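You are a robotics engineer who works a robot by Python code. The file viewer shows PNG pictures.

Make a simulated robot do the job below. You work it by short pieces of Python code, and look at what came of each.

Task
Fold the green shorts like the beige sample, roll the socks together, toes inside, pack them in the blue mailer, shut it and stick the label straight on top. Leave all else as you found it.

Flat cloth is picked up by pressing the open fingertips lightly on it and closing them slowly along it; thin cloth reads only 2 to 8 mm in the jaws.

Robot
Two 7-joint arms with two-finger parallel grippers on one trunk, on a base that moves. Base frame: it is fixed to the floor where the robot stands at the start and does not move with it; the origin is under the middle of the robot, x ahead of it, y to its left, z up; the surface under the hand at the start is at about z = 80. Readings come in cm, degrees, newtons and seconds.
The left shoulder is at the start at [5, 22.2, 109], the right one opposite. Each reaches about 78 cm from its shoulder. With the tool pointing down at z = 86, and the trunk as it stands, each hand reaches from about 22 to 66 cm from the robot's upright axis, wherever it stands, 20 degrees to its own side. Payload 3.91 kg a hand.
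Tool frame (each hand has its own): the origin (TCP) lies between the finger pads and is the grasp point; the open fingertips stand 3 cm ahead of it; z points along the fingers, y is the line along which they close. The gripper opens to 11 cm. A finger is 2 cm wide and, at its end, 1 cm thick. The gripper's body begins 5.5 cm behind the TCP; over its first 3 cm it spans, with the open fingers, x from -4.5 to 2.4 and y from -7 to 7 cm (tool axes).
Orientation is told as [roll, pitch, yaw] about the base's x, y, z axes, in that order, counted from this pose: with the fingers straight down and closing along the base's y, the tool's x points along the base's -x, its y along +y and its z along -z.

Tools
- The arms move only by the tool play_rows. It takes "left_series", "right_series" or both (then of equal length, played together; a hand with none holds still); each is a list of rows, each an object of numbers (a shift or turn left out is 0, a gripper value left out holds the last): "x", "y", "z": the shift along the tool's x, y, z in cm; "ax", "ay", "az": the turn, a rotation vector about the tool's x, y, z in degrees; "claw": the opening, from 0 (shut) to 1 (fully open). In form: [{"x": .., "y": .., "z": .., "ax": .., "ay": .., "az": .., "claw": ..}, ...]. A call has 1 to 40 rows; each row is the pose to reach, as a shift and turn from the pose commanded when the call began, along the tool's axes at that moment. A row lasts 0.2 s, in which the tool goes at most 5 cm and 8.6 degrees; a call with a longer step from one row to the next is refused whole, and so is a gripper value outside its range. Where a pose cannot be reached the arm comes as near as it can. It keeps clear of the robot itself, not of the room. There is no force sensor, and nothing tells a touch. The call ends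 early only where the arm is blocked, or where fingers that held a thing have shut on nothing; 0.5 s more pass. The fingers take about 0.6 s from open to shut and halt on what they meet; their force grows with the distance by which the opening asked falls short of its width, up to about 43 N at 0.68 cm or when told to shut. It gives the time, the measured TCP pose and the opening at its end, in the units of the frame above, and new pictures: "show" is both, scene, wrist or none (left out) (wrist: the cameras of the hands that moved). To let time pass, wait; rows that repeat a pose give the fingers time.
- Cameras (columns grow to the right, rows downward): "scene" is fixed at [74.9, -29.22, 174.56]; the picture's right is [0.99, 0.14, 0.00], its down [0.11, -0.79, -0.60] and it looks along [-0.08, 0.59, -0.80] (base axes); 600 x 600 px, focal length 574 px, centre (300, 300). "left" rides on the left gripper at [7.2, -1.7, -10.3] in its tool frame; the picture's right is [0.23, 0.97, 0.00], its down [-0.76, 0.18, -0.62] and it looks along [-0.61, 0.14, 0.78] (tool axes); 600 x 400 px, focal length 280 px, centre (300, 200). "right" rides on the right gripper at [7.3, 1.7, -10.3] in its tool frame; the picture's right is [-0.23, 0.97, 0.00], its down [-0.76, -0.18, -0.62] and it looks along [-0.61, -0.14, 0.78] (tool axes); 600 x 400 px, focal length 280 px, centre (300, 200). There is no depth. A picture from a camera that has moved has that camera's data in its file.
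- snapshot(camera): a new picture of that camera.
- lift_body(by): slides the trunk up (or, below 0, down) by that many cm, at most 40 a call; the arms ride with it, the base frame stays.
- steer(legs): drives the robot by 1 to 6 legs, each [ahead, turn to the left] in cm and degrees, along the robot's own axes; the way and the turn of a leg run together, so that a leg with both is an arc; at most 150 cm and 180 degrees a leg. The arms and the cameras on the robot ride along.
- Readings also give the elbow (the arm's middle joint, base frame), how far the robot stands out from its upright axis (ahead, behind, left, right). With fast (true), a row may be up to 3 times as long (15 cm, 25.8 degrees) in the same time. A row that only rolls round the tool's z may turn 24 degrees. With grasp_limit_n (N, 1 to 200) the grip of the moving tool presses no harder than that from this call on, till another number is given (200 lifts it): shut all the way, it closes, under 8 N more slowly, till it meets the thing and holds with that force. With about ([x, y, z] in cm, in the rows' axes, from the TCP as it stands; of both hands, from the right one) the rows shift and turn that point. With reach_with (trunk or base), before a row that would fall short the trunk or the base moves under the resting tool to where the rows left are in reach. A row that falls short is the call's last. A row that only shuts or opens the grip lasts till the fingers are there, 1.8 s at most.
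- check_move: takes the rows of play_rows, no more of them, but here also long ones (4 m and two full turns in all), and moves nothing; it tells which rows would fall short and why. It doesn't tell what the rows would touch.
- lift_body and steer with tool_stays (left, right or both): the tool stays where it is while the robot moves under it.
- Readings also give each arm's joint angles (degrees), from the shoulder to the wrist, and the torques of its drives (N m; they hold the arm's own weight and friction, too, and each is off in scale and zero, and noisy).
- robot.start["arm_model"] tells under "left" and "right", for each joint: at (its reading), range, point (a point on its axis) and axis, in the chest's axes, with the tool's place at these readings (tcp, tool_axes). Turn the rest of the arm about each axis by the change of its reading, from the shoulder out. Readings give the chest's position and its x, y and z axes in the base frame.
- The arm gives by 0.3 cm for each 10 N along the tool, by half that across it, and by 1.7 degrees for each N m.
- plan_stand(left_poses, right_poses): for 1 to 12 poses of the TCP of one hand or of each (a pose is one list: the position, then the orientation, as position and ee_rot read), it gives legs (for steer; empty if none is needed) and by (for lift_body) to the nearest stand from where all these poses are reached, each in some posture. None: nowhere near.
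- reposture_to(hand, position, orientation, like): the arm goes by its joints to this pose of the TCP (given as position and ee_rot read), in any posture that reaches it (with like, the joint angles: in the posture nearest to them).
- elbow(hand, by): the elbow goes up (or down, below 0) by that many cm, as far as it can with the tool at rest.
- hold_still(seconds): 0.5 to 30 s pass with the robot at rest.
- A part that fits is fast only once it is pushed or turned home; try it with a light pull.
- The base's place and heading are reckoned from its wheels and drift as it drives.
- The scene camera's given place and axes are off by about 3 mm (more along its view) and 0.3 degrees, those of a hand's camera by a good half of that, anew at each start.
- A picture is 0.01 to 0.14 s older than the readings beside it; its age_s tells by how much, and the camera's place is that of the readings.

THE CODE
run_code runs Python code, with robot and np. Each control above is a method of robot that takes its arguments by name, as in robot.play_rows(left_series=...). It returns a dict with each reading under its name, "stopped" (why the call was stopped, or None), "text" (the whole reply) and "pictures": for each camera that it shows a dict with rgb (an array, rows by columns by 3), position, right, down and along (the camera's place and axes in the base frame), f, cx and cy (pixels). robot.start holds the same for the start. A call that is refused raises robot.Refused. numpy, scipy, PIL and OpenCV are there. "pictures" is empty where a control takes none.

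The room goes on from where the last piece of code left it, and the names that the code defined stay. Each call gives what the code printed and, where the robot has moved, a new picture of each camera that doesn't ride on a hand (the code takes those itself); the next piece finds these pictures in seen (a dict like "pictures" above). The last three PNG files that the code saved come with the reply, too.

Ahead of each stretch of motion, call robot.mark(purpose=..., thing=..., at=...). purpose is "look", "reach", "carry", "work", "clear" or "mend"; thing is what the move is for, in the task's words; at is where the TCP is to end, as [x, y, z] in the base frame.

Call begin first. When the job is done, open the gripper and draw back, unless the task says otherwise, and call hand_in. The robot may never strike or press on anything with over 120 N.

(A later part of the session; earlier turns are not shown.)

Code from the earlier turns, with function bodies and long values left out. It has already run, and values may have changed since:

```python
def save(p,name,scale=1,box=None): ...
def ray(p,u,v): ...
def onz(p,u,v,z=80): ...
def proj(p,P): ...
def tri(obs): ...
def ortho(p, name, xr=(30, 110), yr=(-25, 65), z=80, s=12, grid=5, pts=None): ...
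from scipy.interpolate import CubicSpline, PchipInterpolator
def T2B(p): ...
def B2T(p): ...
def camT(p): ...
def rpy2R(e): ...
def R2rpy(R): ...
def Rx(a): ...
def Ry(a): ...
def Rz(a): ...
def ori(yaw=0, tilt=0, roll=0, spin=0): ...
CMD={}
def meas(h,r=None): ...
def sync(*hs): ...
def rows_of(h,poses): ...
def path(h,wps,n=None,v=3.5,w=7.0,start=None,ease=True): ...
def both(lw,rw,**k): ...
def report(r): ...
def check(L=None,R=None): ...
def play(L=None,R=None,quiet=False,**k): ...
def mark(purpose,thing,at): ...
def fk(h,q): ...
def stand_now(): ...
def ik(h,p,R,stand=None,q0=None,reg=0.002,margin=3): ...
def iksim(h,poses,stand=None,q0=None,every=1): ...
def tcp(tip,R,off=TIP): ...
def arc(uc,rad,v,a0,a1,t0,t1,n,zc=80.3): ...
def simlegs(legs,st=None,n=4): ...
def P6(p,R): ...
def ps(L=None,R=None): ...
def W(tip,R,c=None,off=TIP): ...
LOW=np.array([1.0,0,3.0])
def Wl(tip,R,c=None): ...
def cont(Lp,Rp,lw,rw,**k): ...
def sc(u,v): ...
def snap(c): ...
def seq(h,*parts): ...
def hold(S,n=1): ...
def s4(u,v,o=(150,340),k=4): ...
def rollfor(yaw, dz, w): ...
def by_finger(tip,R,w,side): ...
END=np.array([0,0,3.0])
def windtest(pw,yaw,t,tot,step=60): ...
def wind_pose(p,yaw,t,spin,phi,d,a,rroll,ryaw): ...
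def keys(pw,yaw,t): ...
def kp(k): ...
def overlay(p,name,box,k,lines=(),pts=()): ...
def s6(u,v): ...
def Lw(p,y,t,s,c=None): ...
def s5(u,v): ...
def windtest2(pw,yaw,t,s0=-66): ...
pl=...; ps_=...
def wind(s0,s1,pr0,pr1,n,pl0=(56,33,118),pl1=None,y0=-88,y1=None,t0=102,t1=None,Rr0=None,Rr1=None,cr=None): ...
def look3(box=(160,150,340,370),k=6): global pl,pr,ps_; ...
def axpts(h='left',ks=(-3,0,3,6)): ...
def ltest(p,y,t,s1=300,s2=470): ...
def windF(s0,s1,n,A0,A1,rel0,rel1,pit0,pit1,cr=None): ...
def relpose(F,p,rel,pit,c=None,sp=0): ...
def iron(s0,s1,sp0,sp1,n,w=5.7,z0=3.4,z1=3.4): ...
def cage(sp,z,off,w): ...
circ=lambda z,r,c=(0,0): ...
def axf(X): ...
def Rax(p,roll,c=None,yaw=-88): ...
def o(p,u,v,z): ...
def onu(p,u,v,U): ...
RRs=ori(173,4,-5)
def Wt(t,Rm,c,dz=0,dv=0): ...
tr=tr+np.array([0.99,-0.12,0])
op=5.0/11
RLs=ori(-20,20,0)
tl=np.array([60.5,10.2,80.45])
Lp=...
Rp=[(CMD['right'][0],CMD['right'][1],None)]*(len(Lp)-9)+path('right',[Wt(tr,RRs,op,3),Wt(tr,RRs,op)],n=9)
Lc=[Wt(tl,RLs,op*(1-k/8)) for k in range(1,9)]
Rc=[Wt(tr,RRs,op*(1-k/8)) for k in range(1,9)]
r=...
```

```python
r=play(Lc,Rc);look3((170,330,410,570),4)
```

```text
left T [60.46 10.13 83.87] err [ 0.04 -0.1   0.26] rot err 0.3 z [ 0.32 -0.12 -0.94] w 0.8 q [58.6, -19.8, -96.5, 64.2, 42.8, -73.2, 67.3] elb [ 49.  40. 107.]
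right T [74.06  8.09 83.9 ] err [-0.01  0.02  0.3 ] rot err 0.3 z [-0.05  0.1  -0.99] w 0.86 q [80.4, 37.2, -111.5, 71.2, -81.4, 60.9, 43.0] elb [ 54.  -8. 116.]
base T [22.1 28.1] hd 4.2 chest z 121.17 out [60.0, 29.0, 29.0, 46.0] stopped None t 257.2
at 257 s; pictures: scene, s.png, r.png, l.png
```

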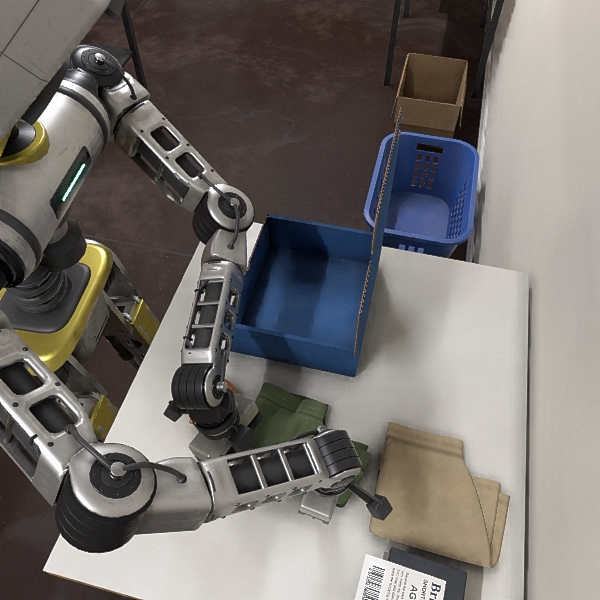

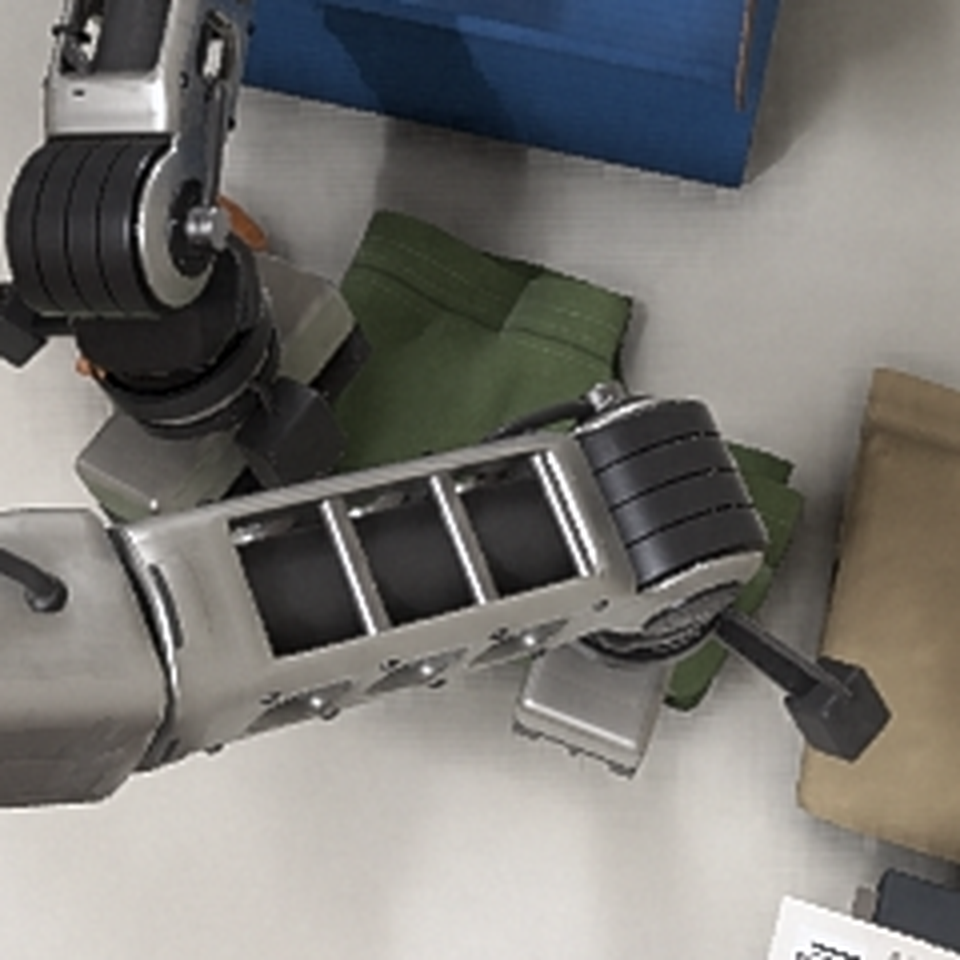

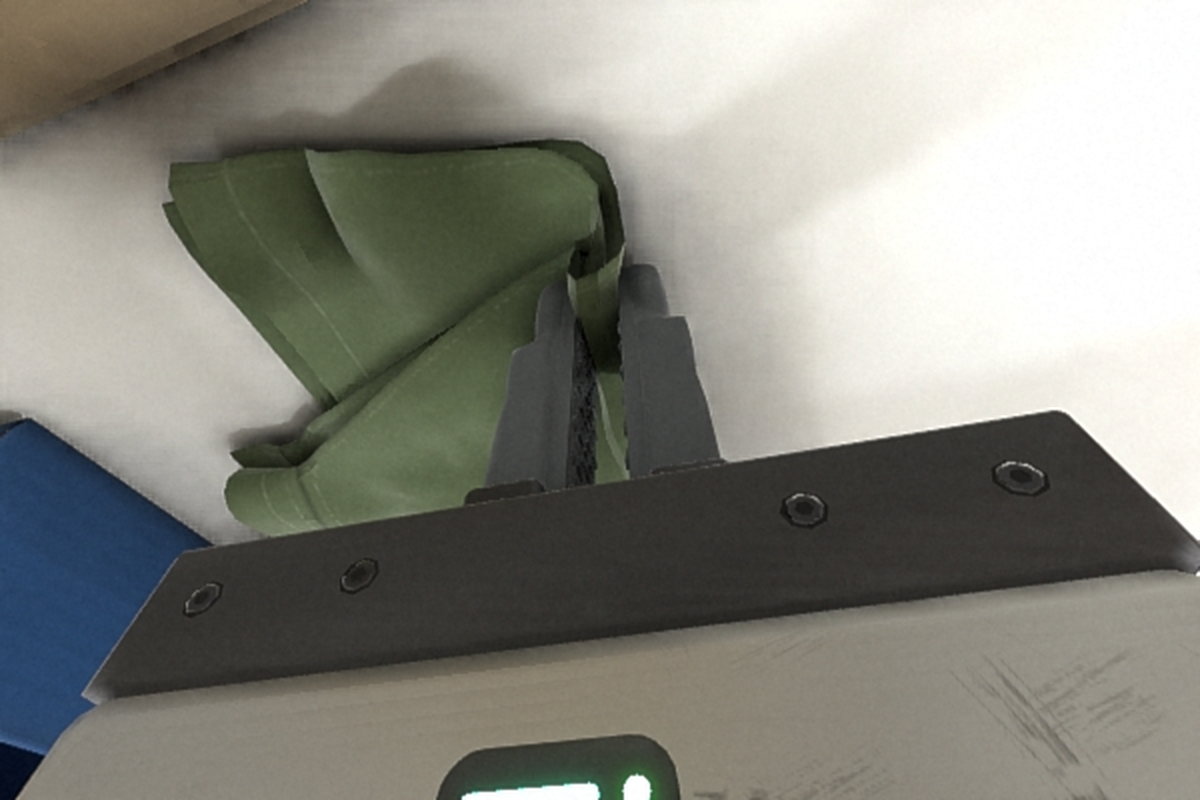

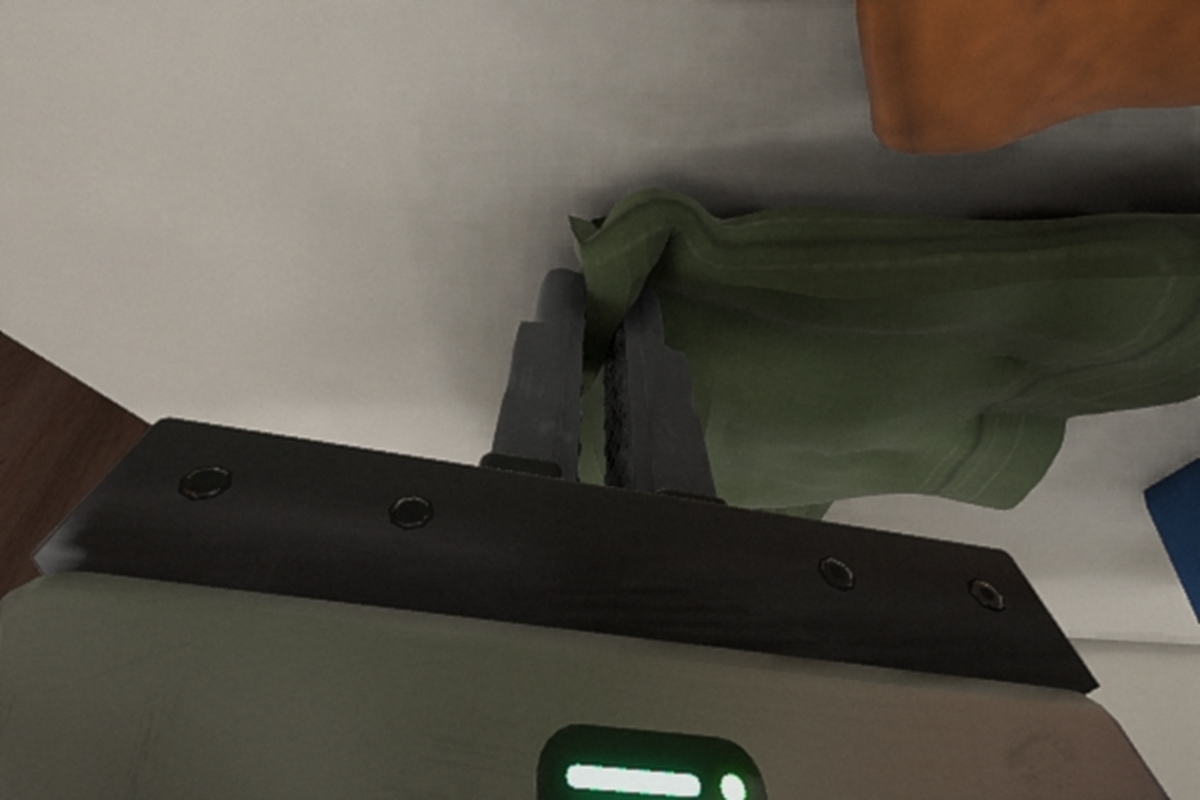

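```python
eL=CMD['left'][0]+CMD['left'][1]@END;eR=CMD['right'][0]+CMD['right'][1]@END
c0=(eL+eR)/2;dd=np.linalg.norm((eR-eL)[:2]);psi0=np.degrees(np.arctan2(*(eR-eL)[1::-1]));print(c0,dd,psi0,eL,eR)
def pair(cu,cv,z,dpsi,tL,lean,c=None,yo=0):
    a=np.radians(psi0+dpsi);e=np.array([np.cos(a),np.sin(a),0]);cc=np.array([cu,cv,z])
    return W(cc-e*dd/2,ori(-20+yo+dpsi,tL,lean),c,END),W(cc+e*dd/2,ori(173+dpsi,3,-lean),c,END)
def pairpath(keys,n,ease=True,startkey=None):
    K=np.array(([startkey] if startkey is not None else [])+keys,float)
    seg=[max(np.linalg.norm(K[i+1,:3]-K[i,:3])/3.5,np.linalg.norm(K[i+1,3:6]-K[i,3:6])/7,1e-3) for i in range(len(K)-1)]
    t=np.r_[0,np.cumsum(seg)];s=np.arange(1,n+1)/n
    if ease:
        a=0.2;vm=1/(1-a);s=np.where(s<a,vm*s*s/(2*a),np.where(s>1-a,1-vm*(1-s)**2/(2*a),vm*(s-a/2)))
    V=PchipInterpolator(t,K)(np.clip(s*t[-1],0,t[-1]))
    P=[pair(*v[:6],None,v[6]) for v in V];return [p[0] for p in P],[p[1] for p in P]
DP=-90-psi0
k0=[c0[0],c0[1],c0[2],0,20,2,0]
k1=[[66.8,11.5,90,0,20,0,0],[66,15,100,-5,19,0,0],[64.5,21,108.5,-20,17,0,1]]
k2=[[62,35,109,-55,12,8,3],[64.5,45.5,108.5,DP+3,8,22,5],[71.0,47.6,104,DP,6,34,5]]
k3=[[71.8,47.6,99.5,DP,6,34,5],[68,47.6,94,DP,5,25,5],[61.5,47.6,87.5,DP,3,10,5],[55.3,47.6,82.2,DP,2,-6,5]]
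L1,R1=pairpath(k1,14,startkey=k0);L2,R2=pairpath(k2,20,startkey=k1[-1]);L3,R3=pairpath(k3,18,startkey=k2[-1])
r=check(L1+L2,R1+R2)
r=check((L1+L2+L3)[1::2],(R1+R2+R3)[1::2])
q=iksim('left',L1+L2+L3,every=6);q=iksim('right',R1+R2+R3,every=6)
```

```text
[67.64144693  9.11508934 80.70588831] 12.609653102541696 -6.955612589790073 [61.38302222  9.8786062  80.79202014] [73.89987164  8.35157248 80.61975647]
every row is in reach
every row is in reach
left 0 [60.3 10.2 84. ] [ 53 -20 -90  64  35 -79  64] 0.11 0.3 elb [ 48.  40. 105.] wr [ 54.  12. 102.]
left 6 [59.2 14.5 98.4] [ 64 -11 -77  91  45 -99  65] 0.0 0.0 elb [ 52.  45. 109.] wr [ 53.  17. 116.]
left 12 [ 58.2  24.  111. ] [  74    2  -60  108   67 -112   50] 0.0 0.0 elb [ 54.  52. 114.] wr [ 54.  27. 129.]
left 18 [ 57.5  31.8 111.7] [  75   17  -56  118   78 -112   34] 0.0 0.0 elb [ 53.  60. 115.] wr [ 54.  35. 130.]
left 24 [ 59.7  45.4 111.8] [  71   42  -48  123   83 -110  -12] 0.0 0.0 elb [ 46.  71. 115.] wr [ 55.  48. 130.]
left 30 [ 66.7  53.9 108.7] [ 59  57 -45 119  70 -88 -49] 0.0 0.0 elb [ 39.  76. 114.] wr [ 58.  57. 125.]
left 36 [ 70.1  54.4 103.9] [ 53  56 -48 114  60 -76 -52] 0.0 0.0 elb [ 39.  75. 112.] wr [ 60.  58. 120.]
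left 42 [65.  54.3 94.6] [ 46  57 -54 115  59 -78 -52] 0.0 0.0 elb [ 37.  75. 110.] wr [ 59.  57. 112.]
left 48 [57.3 54.  86.8] [ 41  54 -61 112  63 -87 -51] 0.0 0.0 elb [ 37.  75. 108.] wr [ 58.  55. 106.]
left 51 [55.6 54.  85.2] [ 40  53 -63 110  64 -90 -51] 0.0 0.0 elb [ 37.  74. 107.] wr [ 58.  54. 104.]
right 0 [74.   8.3 84.2] [  82   36 -113   72  -84   62   47] 0.0 0.0 elb [ 55.  -8. 117.] wr [ 75.   8. 103.]
right 6 [72.8 12.2 98.5] [  98   37 -110   86  -79   78   59] 0.0 0.0 elb [ 55.  -8. 124.] wr [ 74.  12. 118.]
right 12 [ 70.4  17.8 111.1] [ 111   32 -104   88  -69   89   84] 0.0 0.0 elb [ 54.  -6. 130.] wr [ 71.  17. 130.]
right 18 [ 67.5  22.6 111.8] [ 114   28 -104   94  -67   84  109] 0.0 0.0 elb [ 54.  -4. 132.] wr [ 68.  21. 131.]
right 24 [ 63.8  32.6 111.9] [ 119   15 -106   99  -72   71  157] 0.0 0.0 elb [ 55.   3. 135.] wr [ 60.  30. 130.]
right 30 [ 66.7  40.7 108.7] [ 143  -20 -138   88  -47   39  169] 0.67 3.9 elb [ 46.  19. 142.] wr [ 59.  39. 126.]
right 31 [ 68.1  41.  107.5] [ 139  -20 -139   85  -50   39  169] 1.0 6.0 elb [ 47.  19. 141.] wr [ 60.  39. 125.]
right 32 [ 69.   41.1 106.7] [ 137  -20 -140   83  -52   39  169] 1.16 7.2 elb [ 48.  19. 140.] wr [ 61.  39. 124.]
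right 33 [ 69.3  41.2 106.5] [ 136  -20 -140   83  -53   39  169] 1.21 7.6 elb [ 48.  19. 140.] wr [ 61.  39. 124.]
right 34 [ 69.4  41.2 106.2] [ 135  -20 -140   82  -53   39  169] 1.23 7.7 elb [ 48.  19. 140.] wr [ 62.  39. 124.]
right 35 [ 69.7  41.2 105.3] [ 133  -20 -140   82  -54   39  169] 1.27 8.0 elb [ 49.  19. 139.] wr [ 62.  39. 123.]
right 36 [ 70.   41.2 104. ] [ 131  -20 -141   80  -55   38  169] 1.37 8.7 elb [ 50.  19. 138.] wr [ 63.  39. 122.]
right 37 [ 70.1  41.2 102.2] [ 128  -20 -141   79  -57   38  169] 1.52 9.8 elb [ 51.  19. 137.] wr [ 63.  39. 120.]
right 38 [ 69.7  41.2 100.4] [ 125  -20 -142   78  -58   38  169] 1.59 10.3 elb [ 51.  19. 136.] wr [ 63.  39. 119.]
right 39 [68.6 41.2 98.9] [ 123  -20 -141   79  -57   38  169] 1.54 9.9 elb [ 52.  19. 135.] wr [ 63.  39. 117.]
right 40 [67.3 41.2 97.4] [ 122  -20 -141   80  -56   38  169] 1.44 9.2 elb [ 52.  19. 134.] wr [ 63.  39. 116.]
right 41 [66.1 41.2 95.9] [ 120  -20 -141   80  -56   37  169] 1.36 8.7 elb [ 52.  19. 133.] wr [ 62.  39. 115.]
right 42 [64.9 41.1 94.6] [ 118  -20 -141   80  -55   37  169] 1.28 8.1 elb [ 53.  19. 133.] wr [ 62.  39. 114.]
right 43 [63.7 41.1 93.2] [ 116  -20 -140   81  -55   38  169] 1.18 7.5 elb [ 53.  20. 132.] wr [ 61.  39. 112.]
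right 44 [62.4 41.1 91.9] [ 114  -20 -140   81  -54   38  169] 1.07 6.8 elb [ 54.  20. 131.] wr [ 61.  39. 111.]
right 45 [61.1 41.1 90.6] [ 111  -20 -140   81  -54   38  169] 0.93 5.9 elb [ 54.  20. 130.] wr [ 60.  39. 110.]
right 46 [59.8 41.1 89.3] [ 109  -20 -140   81  -54   38  169] 0.78 4.9 elb [ 54.  20. 129.] wr [ 60.  39. 108.]
right 47 [58.5 41.1 88. ] [ 106  -20 -139   80  -53   39  169] 0.6 3.7 elb [ 55.  20. 127.] wr [ 59.  40. 107.]
right 48 [57.3 41.1 86.8] [ 103  -20 -139   80  -53   40  169] 0.4 2.5 elb [ 55.  20. 126.] wr [ 59.  40. 106.]
right 49 [56.4 41.1 85.9] [ 101  -20 -138   79  -53   40  169] 0.25 1.6 elb [ 55.  20. 125.] wr [ 58.  40. 105.]
right 51 [55.6 41.1 85.2] [ 100  -20 -138   79  -53   41  169] 0.12 0.7 elb [ 55.  20. 124.] wr [ 58.  40. 104.]
at 257 s; pictures: scene
```

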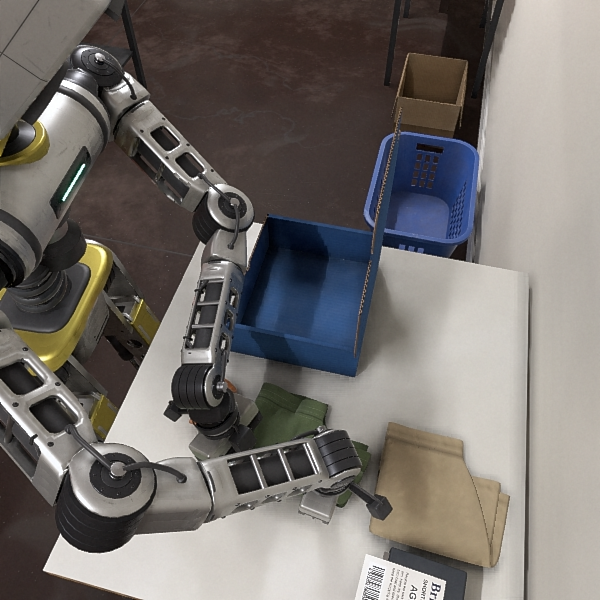

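```python
mark('carry','green shorts',[55.5,47.6,85])
r=play(L1,R1);look3((130,200,410,520),3.5)
```

```text
left T [ 58.3   24.43 111.34] err [ 0.1   0.02 -0.03] rot err 0.2 z [ 0.23 -0.18 -0.96] w 0.73 q [88.3, 8.8, -72.1, 108.6, 80.0, -97.6, 53.6] elb [ 55.  55. 121.]
right T [ 70.16  18.08 111.62] err [-0.1   0.01  0.12] rot err 0.4 z [-0.04  0.02 -1.  ] w 0.82 q [113.0, 31.7, -105.0, 88.6, -67.9, 88.1, 85.1] elb [ 54.  -6. 131.]
base T [22.1 28.1] hd 4.2 chest z 121.09 out [56.0, 29.0, 31.0, 43.0] stopped None t 260.5
at 262 s; pictures: scene, s.png, r.png, l.png
```

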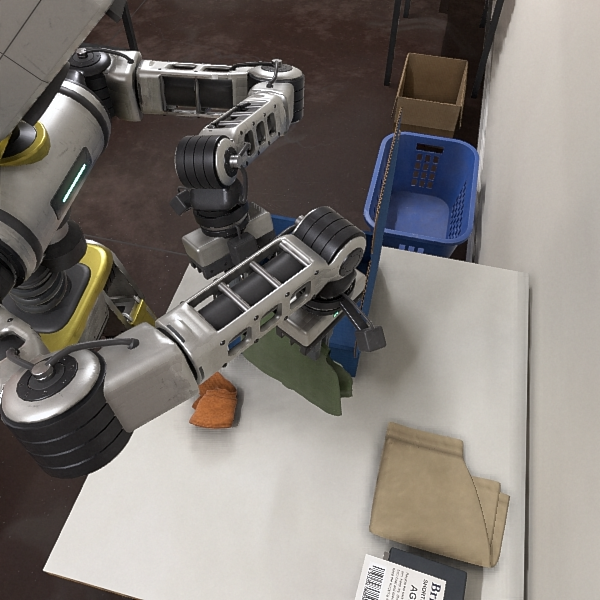

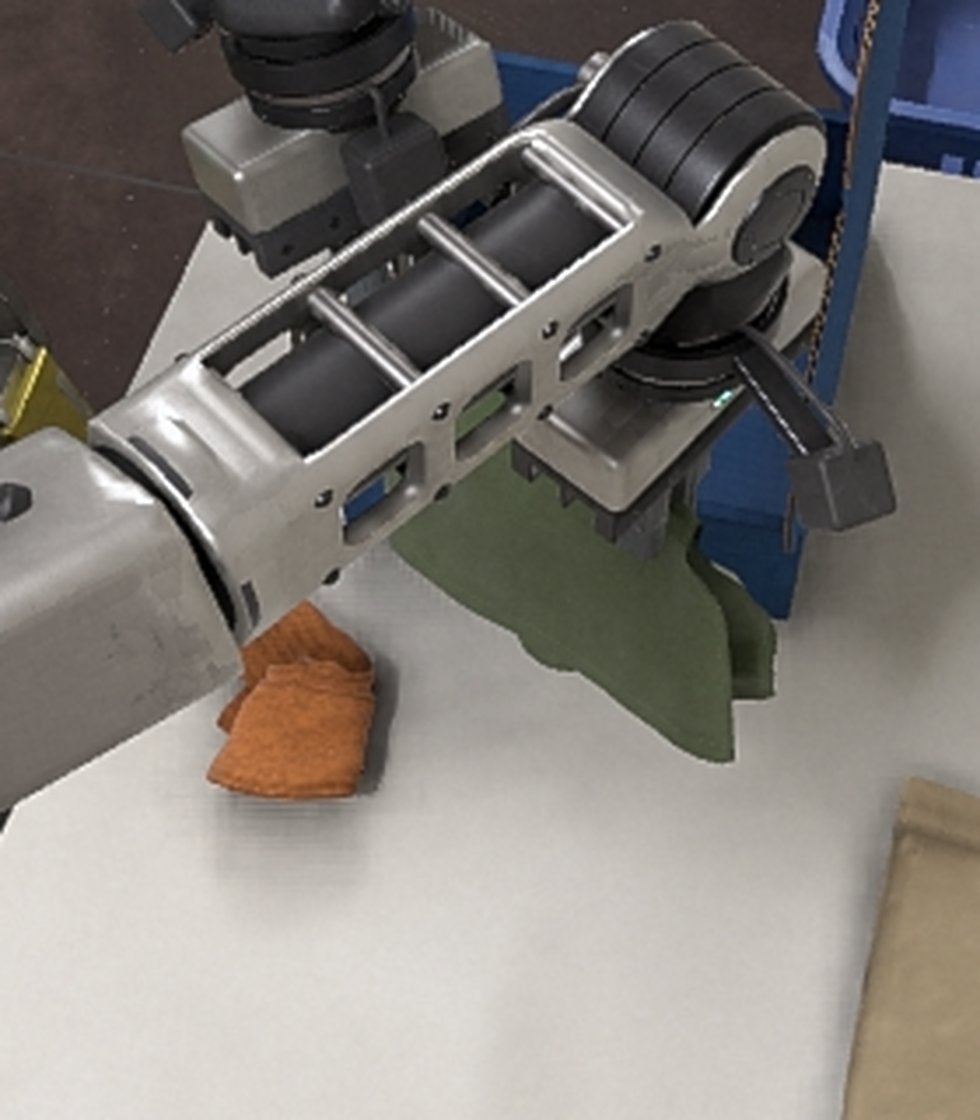

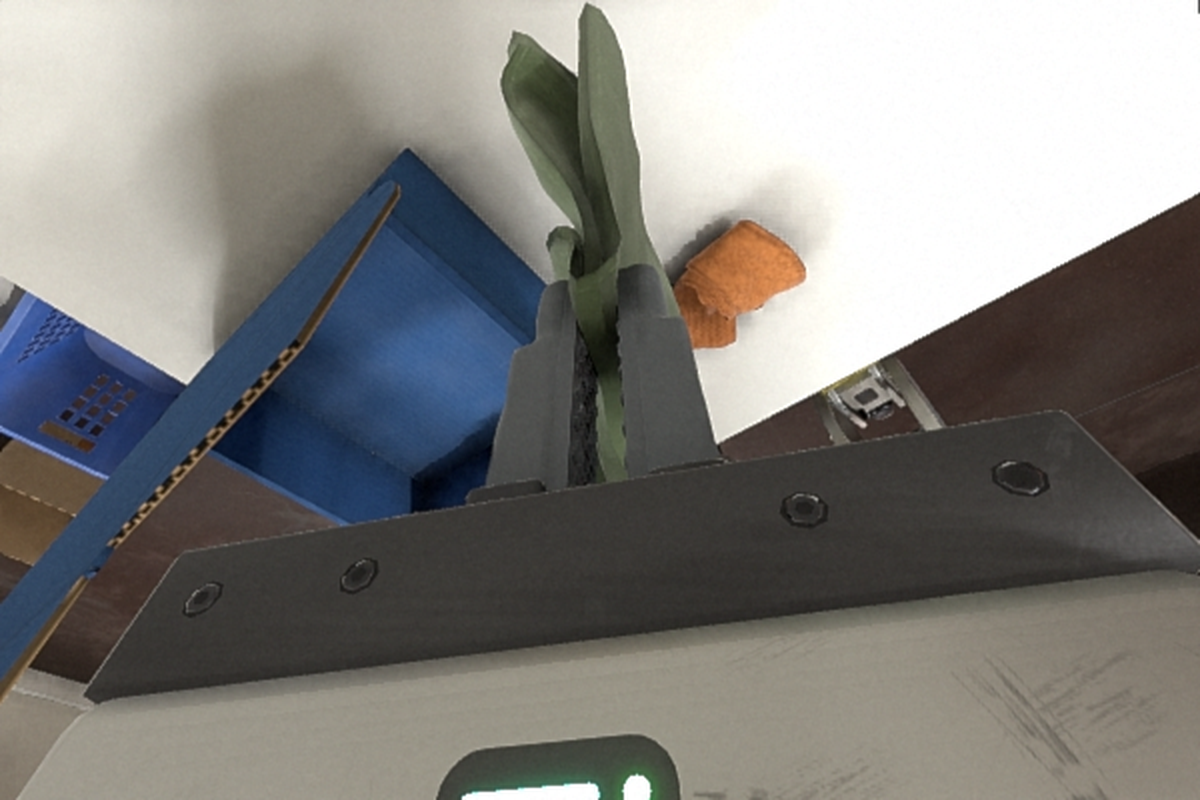

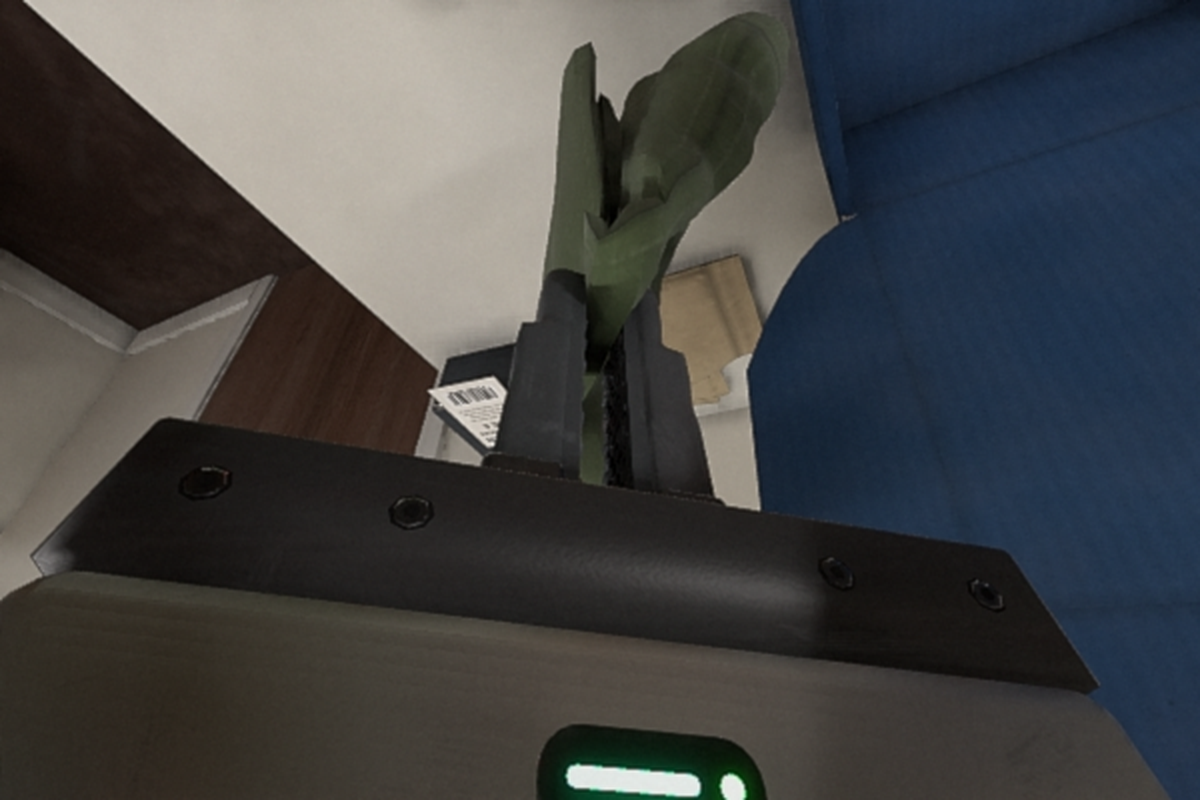

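```python
def pair(cu,cv,z,dpsi,tL,lean,c=None,yo=0):
    a=np.radians(psi0+dpsi);e=np.array([np.cos(a),np.sin(a),0]);cc=np.array([cu,cv,z])
    k=max(0,yo-1)/4
    return W(cc-e*dd/2,ori(-20+yo+dpsi,tL,lean),c,END),W(cc+e*dd/2,ori(173+dpsi+12*k,3+3*k,-lean),c,END)
k2=[[62,35,109,-55,12,6,3],[64.5,45.5,108.5,DP+3,8,16,5],[68.5,47.6,103,DP,6,26,5]]
k3=[[69.7,47.6,98.8,DP,6,27,5],[66.8,47.6,93.6,DP,5,20,5],[61,47.6,87.3,DP,3,8,5],[55.0,47.6,82.3,DP,2,-6,5]]
L2,R2=pairpath(k2,20,startkey=k1[-1]);L3,R3=pairpath(k3,18,startkey=k2[-1])
r=check(L2+L3,R2+R3)
if 'every row' in r['text']:
    r=play(L2,R2);look3((170,100,450,420),3.5)
```

```text
every row is in reach
left T [ 67.31  54.27 105.64] err [ 0.07 -0.1  -0.04] rot err 0.3 z [ 0.42 -0.15 -0.9 ] w 0.71 q [70.5, 60.7, -63.5, 115.6, 73.2, -78.9, -49.2] elb [ 39.  77. 117.]
right T [ 67.17  40.75 105.75] err [-0.1   0.01  0.07] rot err 0.2 z [ 0.41  0.18 -0.89] w 0.8 q [133.7, -13.6, -134.4, 91.8, -65.0, 34.7, 172.4] elb [ 50.  16. 140.]
base T [22.2 28.1] hd 4.2 chest z 121.16 out [50.0, 29.0, 54.0, 29.0] stopped None t 268.2
at 269 s; pictures: scene, s.png, r.png, l.png
```

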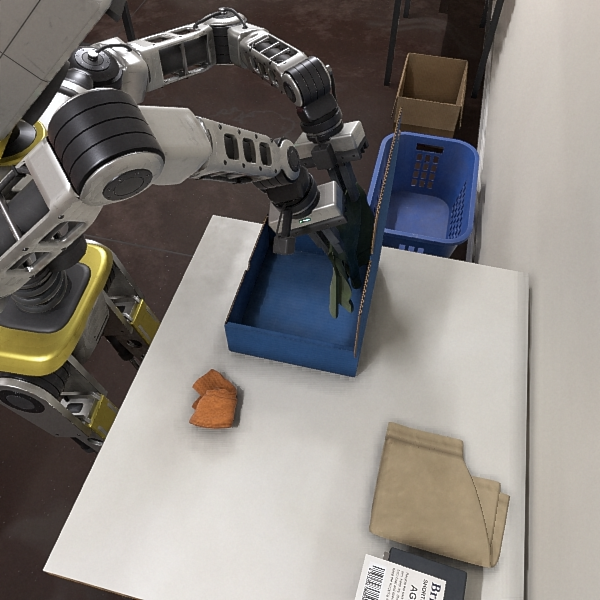

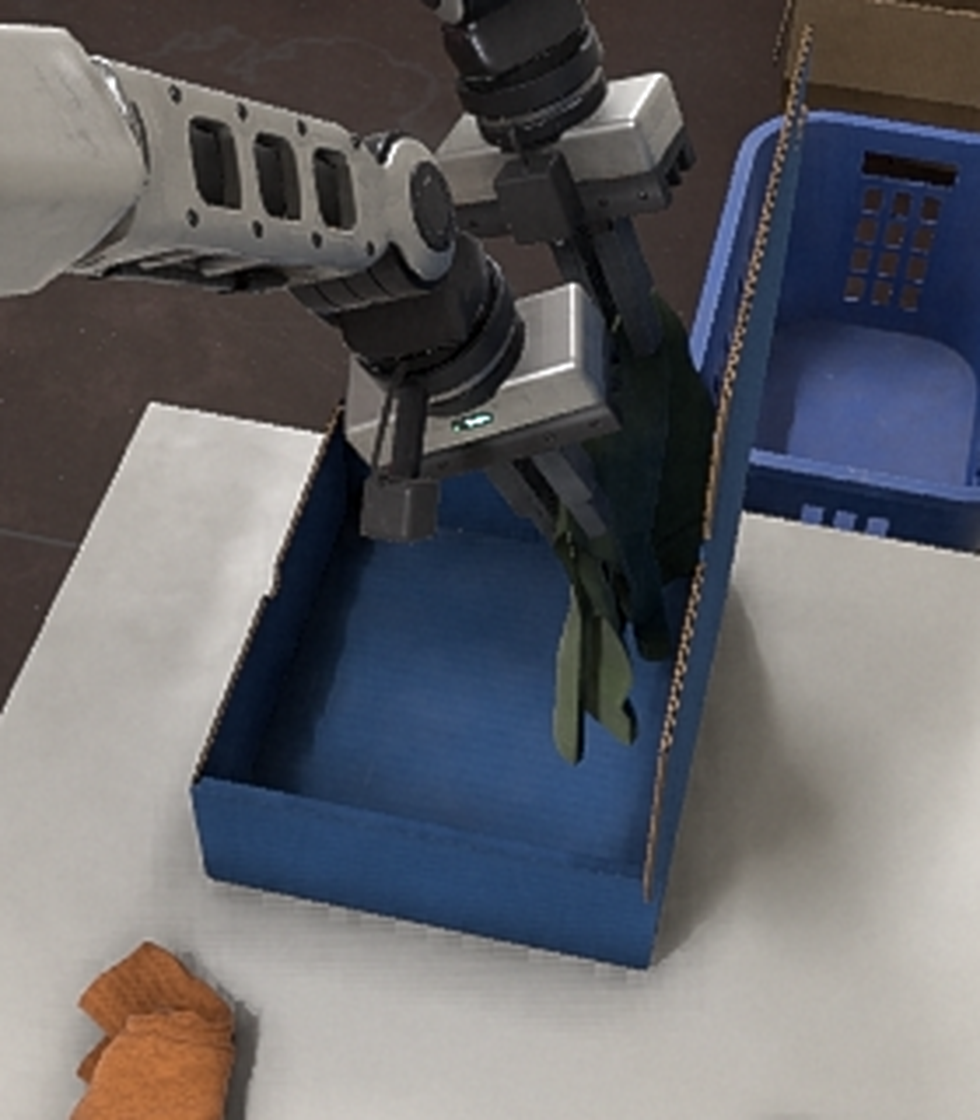

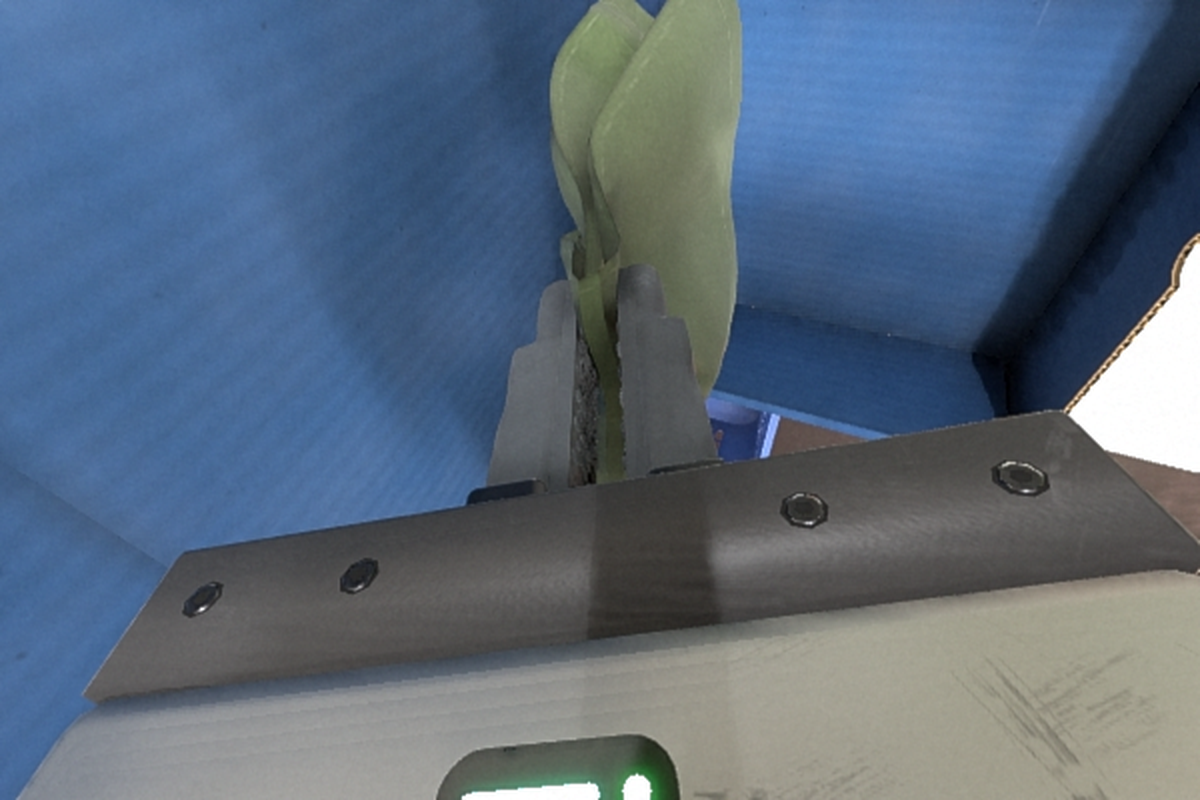

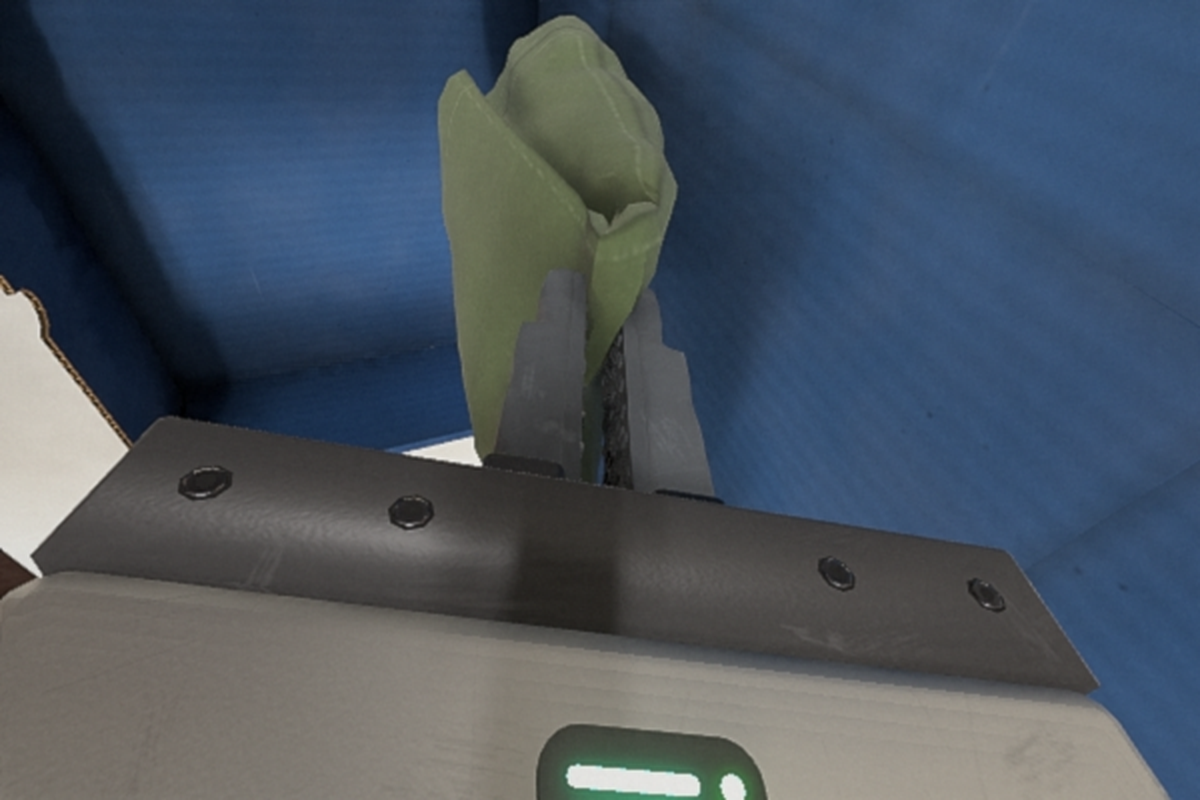

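```python
for nm,(x,y),z in [('hem tip a',(332.9,317.7),92),('hem tip b',(350.9,312),92.5),('waist R',(358.6,288),86.5),('waist L',(362,266),86)]:
    print(nm,o(ps_,x,y,z))
print('waist L',o(pl,282,8,86),o(pl,282,8,85),'hem L',o(pl,231,36,93),o(pl,231,36,91.5))
X,e=tri([(pl,282,8),(ps_,362,266)]);print(X,e)
```

```text
hem tip a [69.5 35.6 92. ]
hem tip b [72.4 37.3 92.5]
waist R [72.3 47.6 86.5]
waist L [71.9 53.7 86. ]
waist L [73.8 56.2 86. ] [74.3 55.9 85. ] hem L [67.5 56.3 93. ] [67.8 55.7 91.5]
[73.00030223 55.49537482 84.87364939] [1.31, 1.31]
at 269 s; pictures: none, as the robot has not moved
```

```python
k3=[[69.0,47.6,98.6,DP,6,25,5],[66.3,47.6,93.6,DP,5,19,5],[60.7,47.6,87.3,DP,3,8,5],[54.6,47.6,82.0,DP,2,-5,5]]
L3,R3=pairpath(k3,18,startkey=k2[-1])
r=check(L3,R3)
if 'every row' in r['text']:
    r=play(L3,R3);look3((170,150,420,400),4)
```

```text
every row is in reach
left T [54.92 53.89 85.04] err [ 0.04 -0.09  0.05] rot err 0.2 z [-0.09 -0.02 -1.  ] w 0.71 q [52.0, 56.8, -78.9, 112.4, 67.8, -80.5, -47.0] elb [ 38.  75. 111.]
right T [54.93 41.01 85.04] err [ 0.01 -0.04  0.07] rot err 0.2 z [-0.1   0.08 -0.99] w 0.8 q [93.0, -13.2, -129.1, 81.8, -71.9, 46.4, 167.3] elb [ 57.  17. 122.]
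base T [22.1 28.1] hd 4.2 chest z 121.33 out [42.0, 29.0, 53.0, 29.0] stopped None t 273.4
at 274 s; pictures: scene, s.png, r.png, l.png
```

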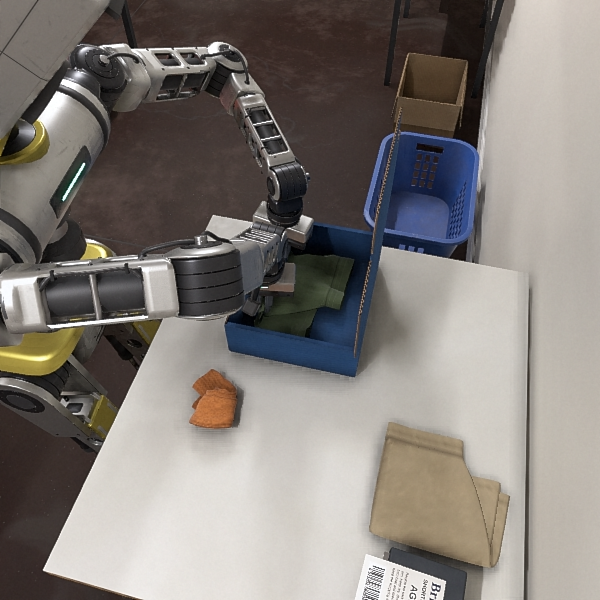

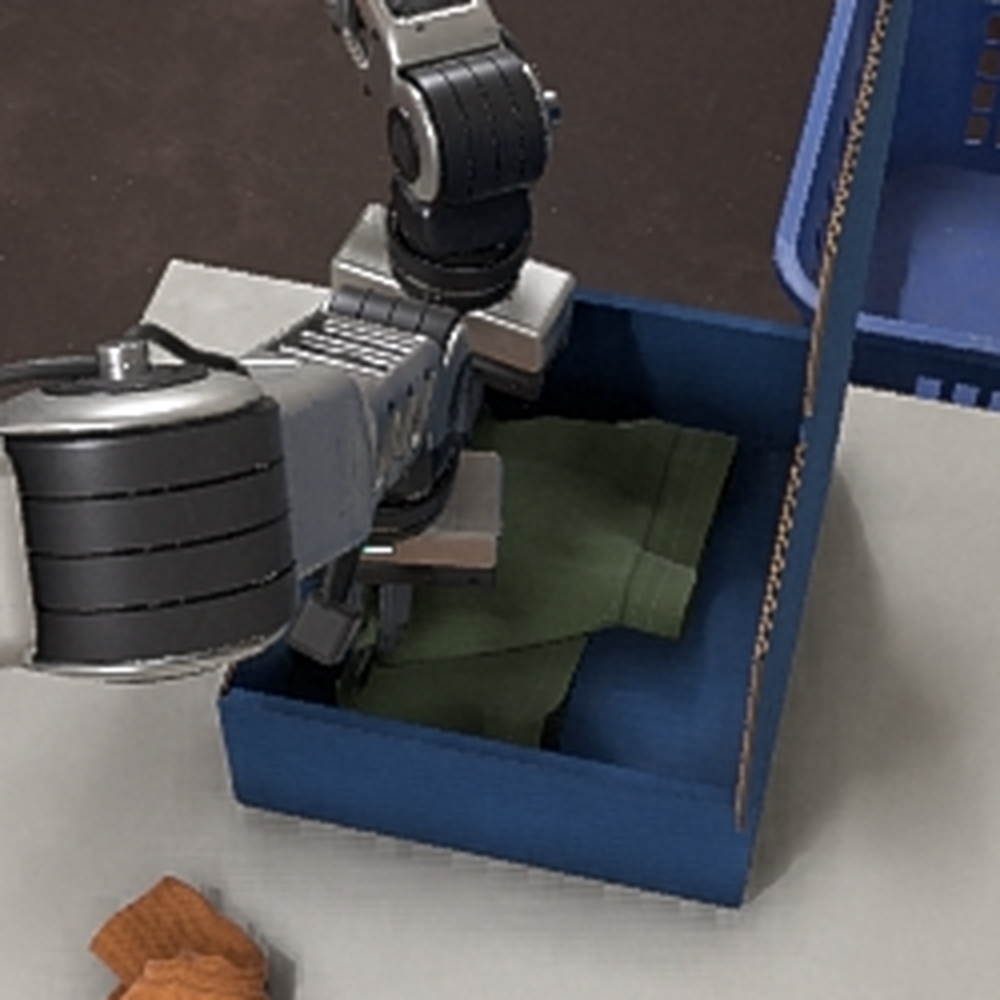

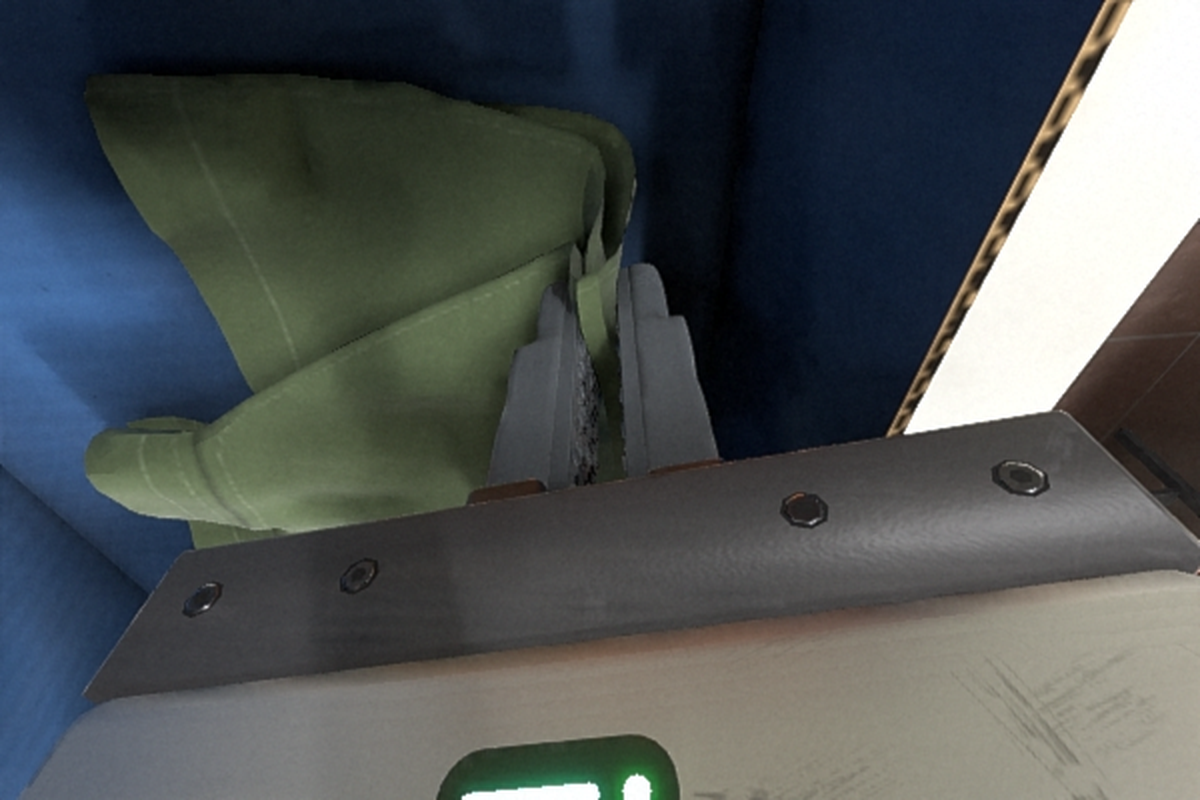

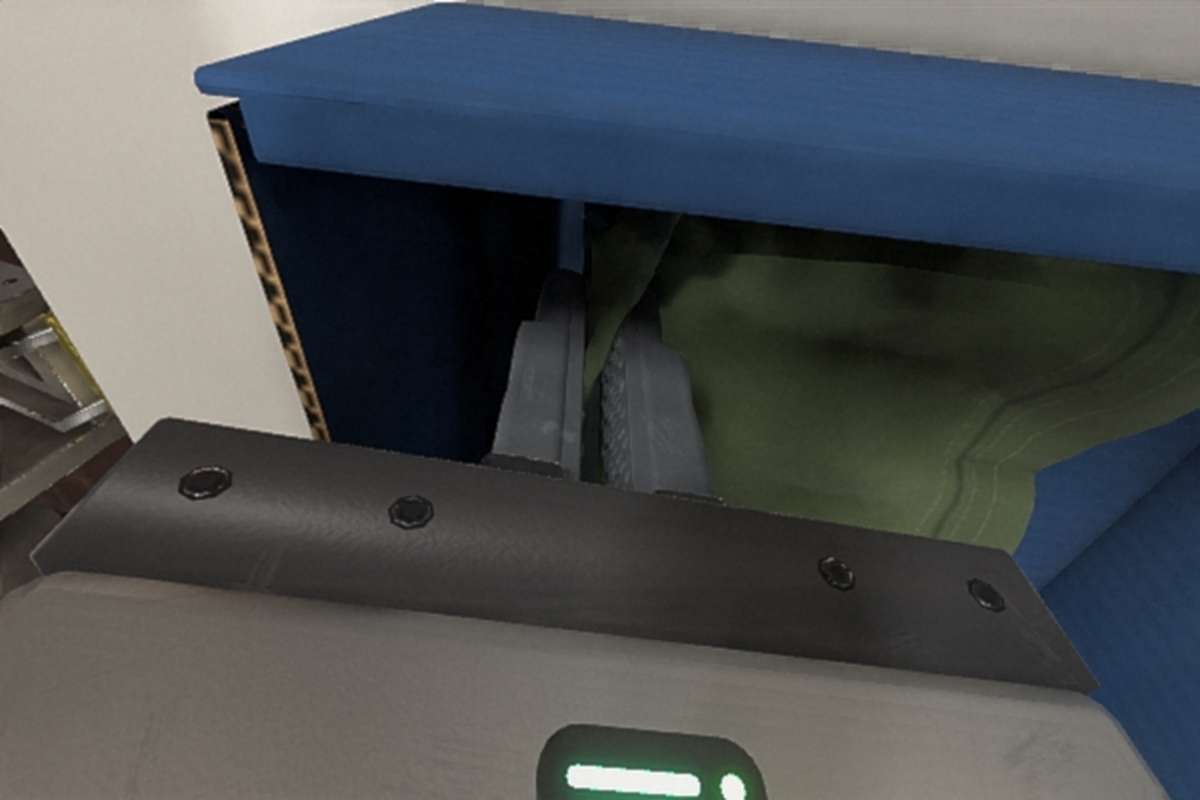

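```python
mark('clear','green shorts',[55,47.6,93])
P=[pair(54.5,47.6,82.0,DP,2,-5,0.13,5),pair(54.3,47.6,82.0,DP,2,-5,0.2,5),pair(54.2,47.6,82.1,DP,2,-5,0.25,5),pair(54.2,47.6,82.6,DP,2,-5,0.25,5),pair(54.2,47.6,83.8,DP,2,-4,0.25,5),pair(54.3,47.6,85.5,DP,2,-3,0.25,5),pair(54.4,47.6,87,DP,2,-2,0.25,5)]
r=play([p[0] for p in P],[p[1] for p in P]);look3((170,150,420,400),4)
```

```text
left T [54.52 54.02 90.  ] err [0.   0.02 0.  ] rot err 0.4 z [-0.05 -0.03 -1.  ] w 2.73 q [55.6, 61.1, -75.4, 120.4, 71.2, -84.5, -44.4] elb [ 37.  77. 112.]
right T [54.59 40.96 90.01] err [ 0.02 -0.05  0.03] rot err 0.3 z [-0.05  0.09 -0.99] w 2.79 q [103.1, -12.4, -127.0, 90.0, -70.1, 45.7, 172.0] elb [ 56.  16. 126.]
base T [22.1 28.1] hd 4.2 chest z 121.12 out [41.0, 29.0, 54.0, 29.0] stopped None t 275.5
at 275 s; pictures: scene, s.png, r.png, l.png
```

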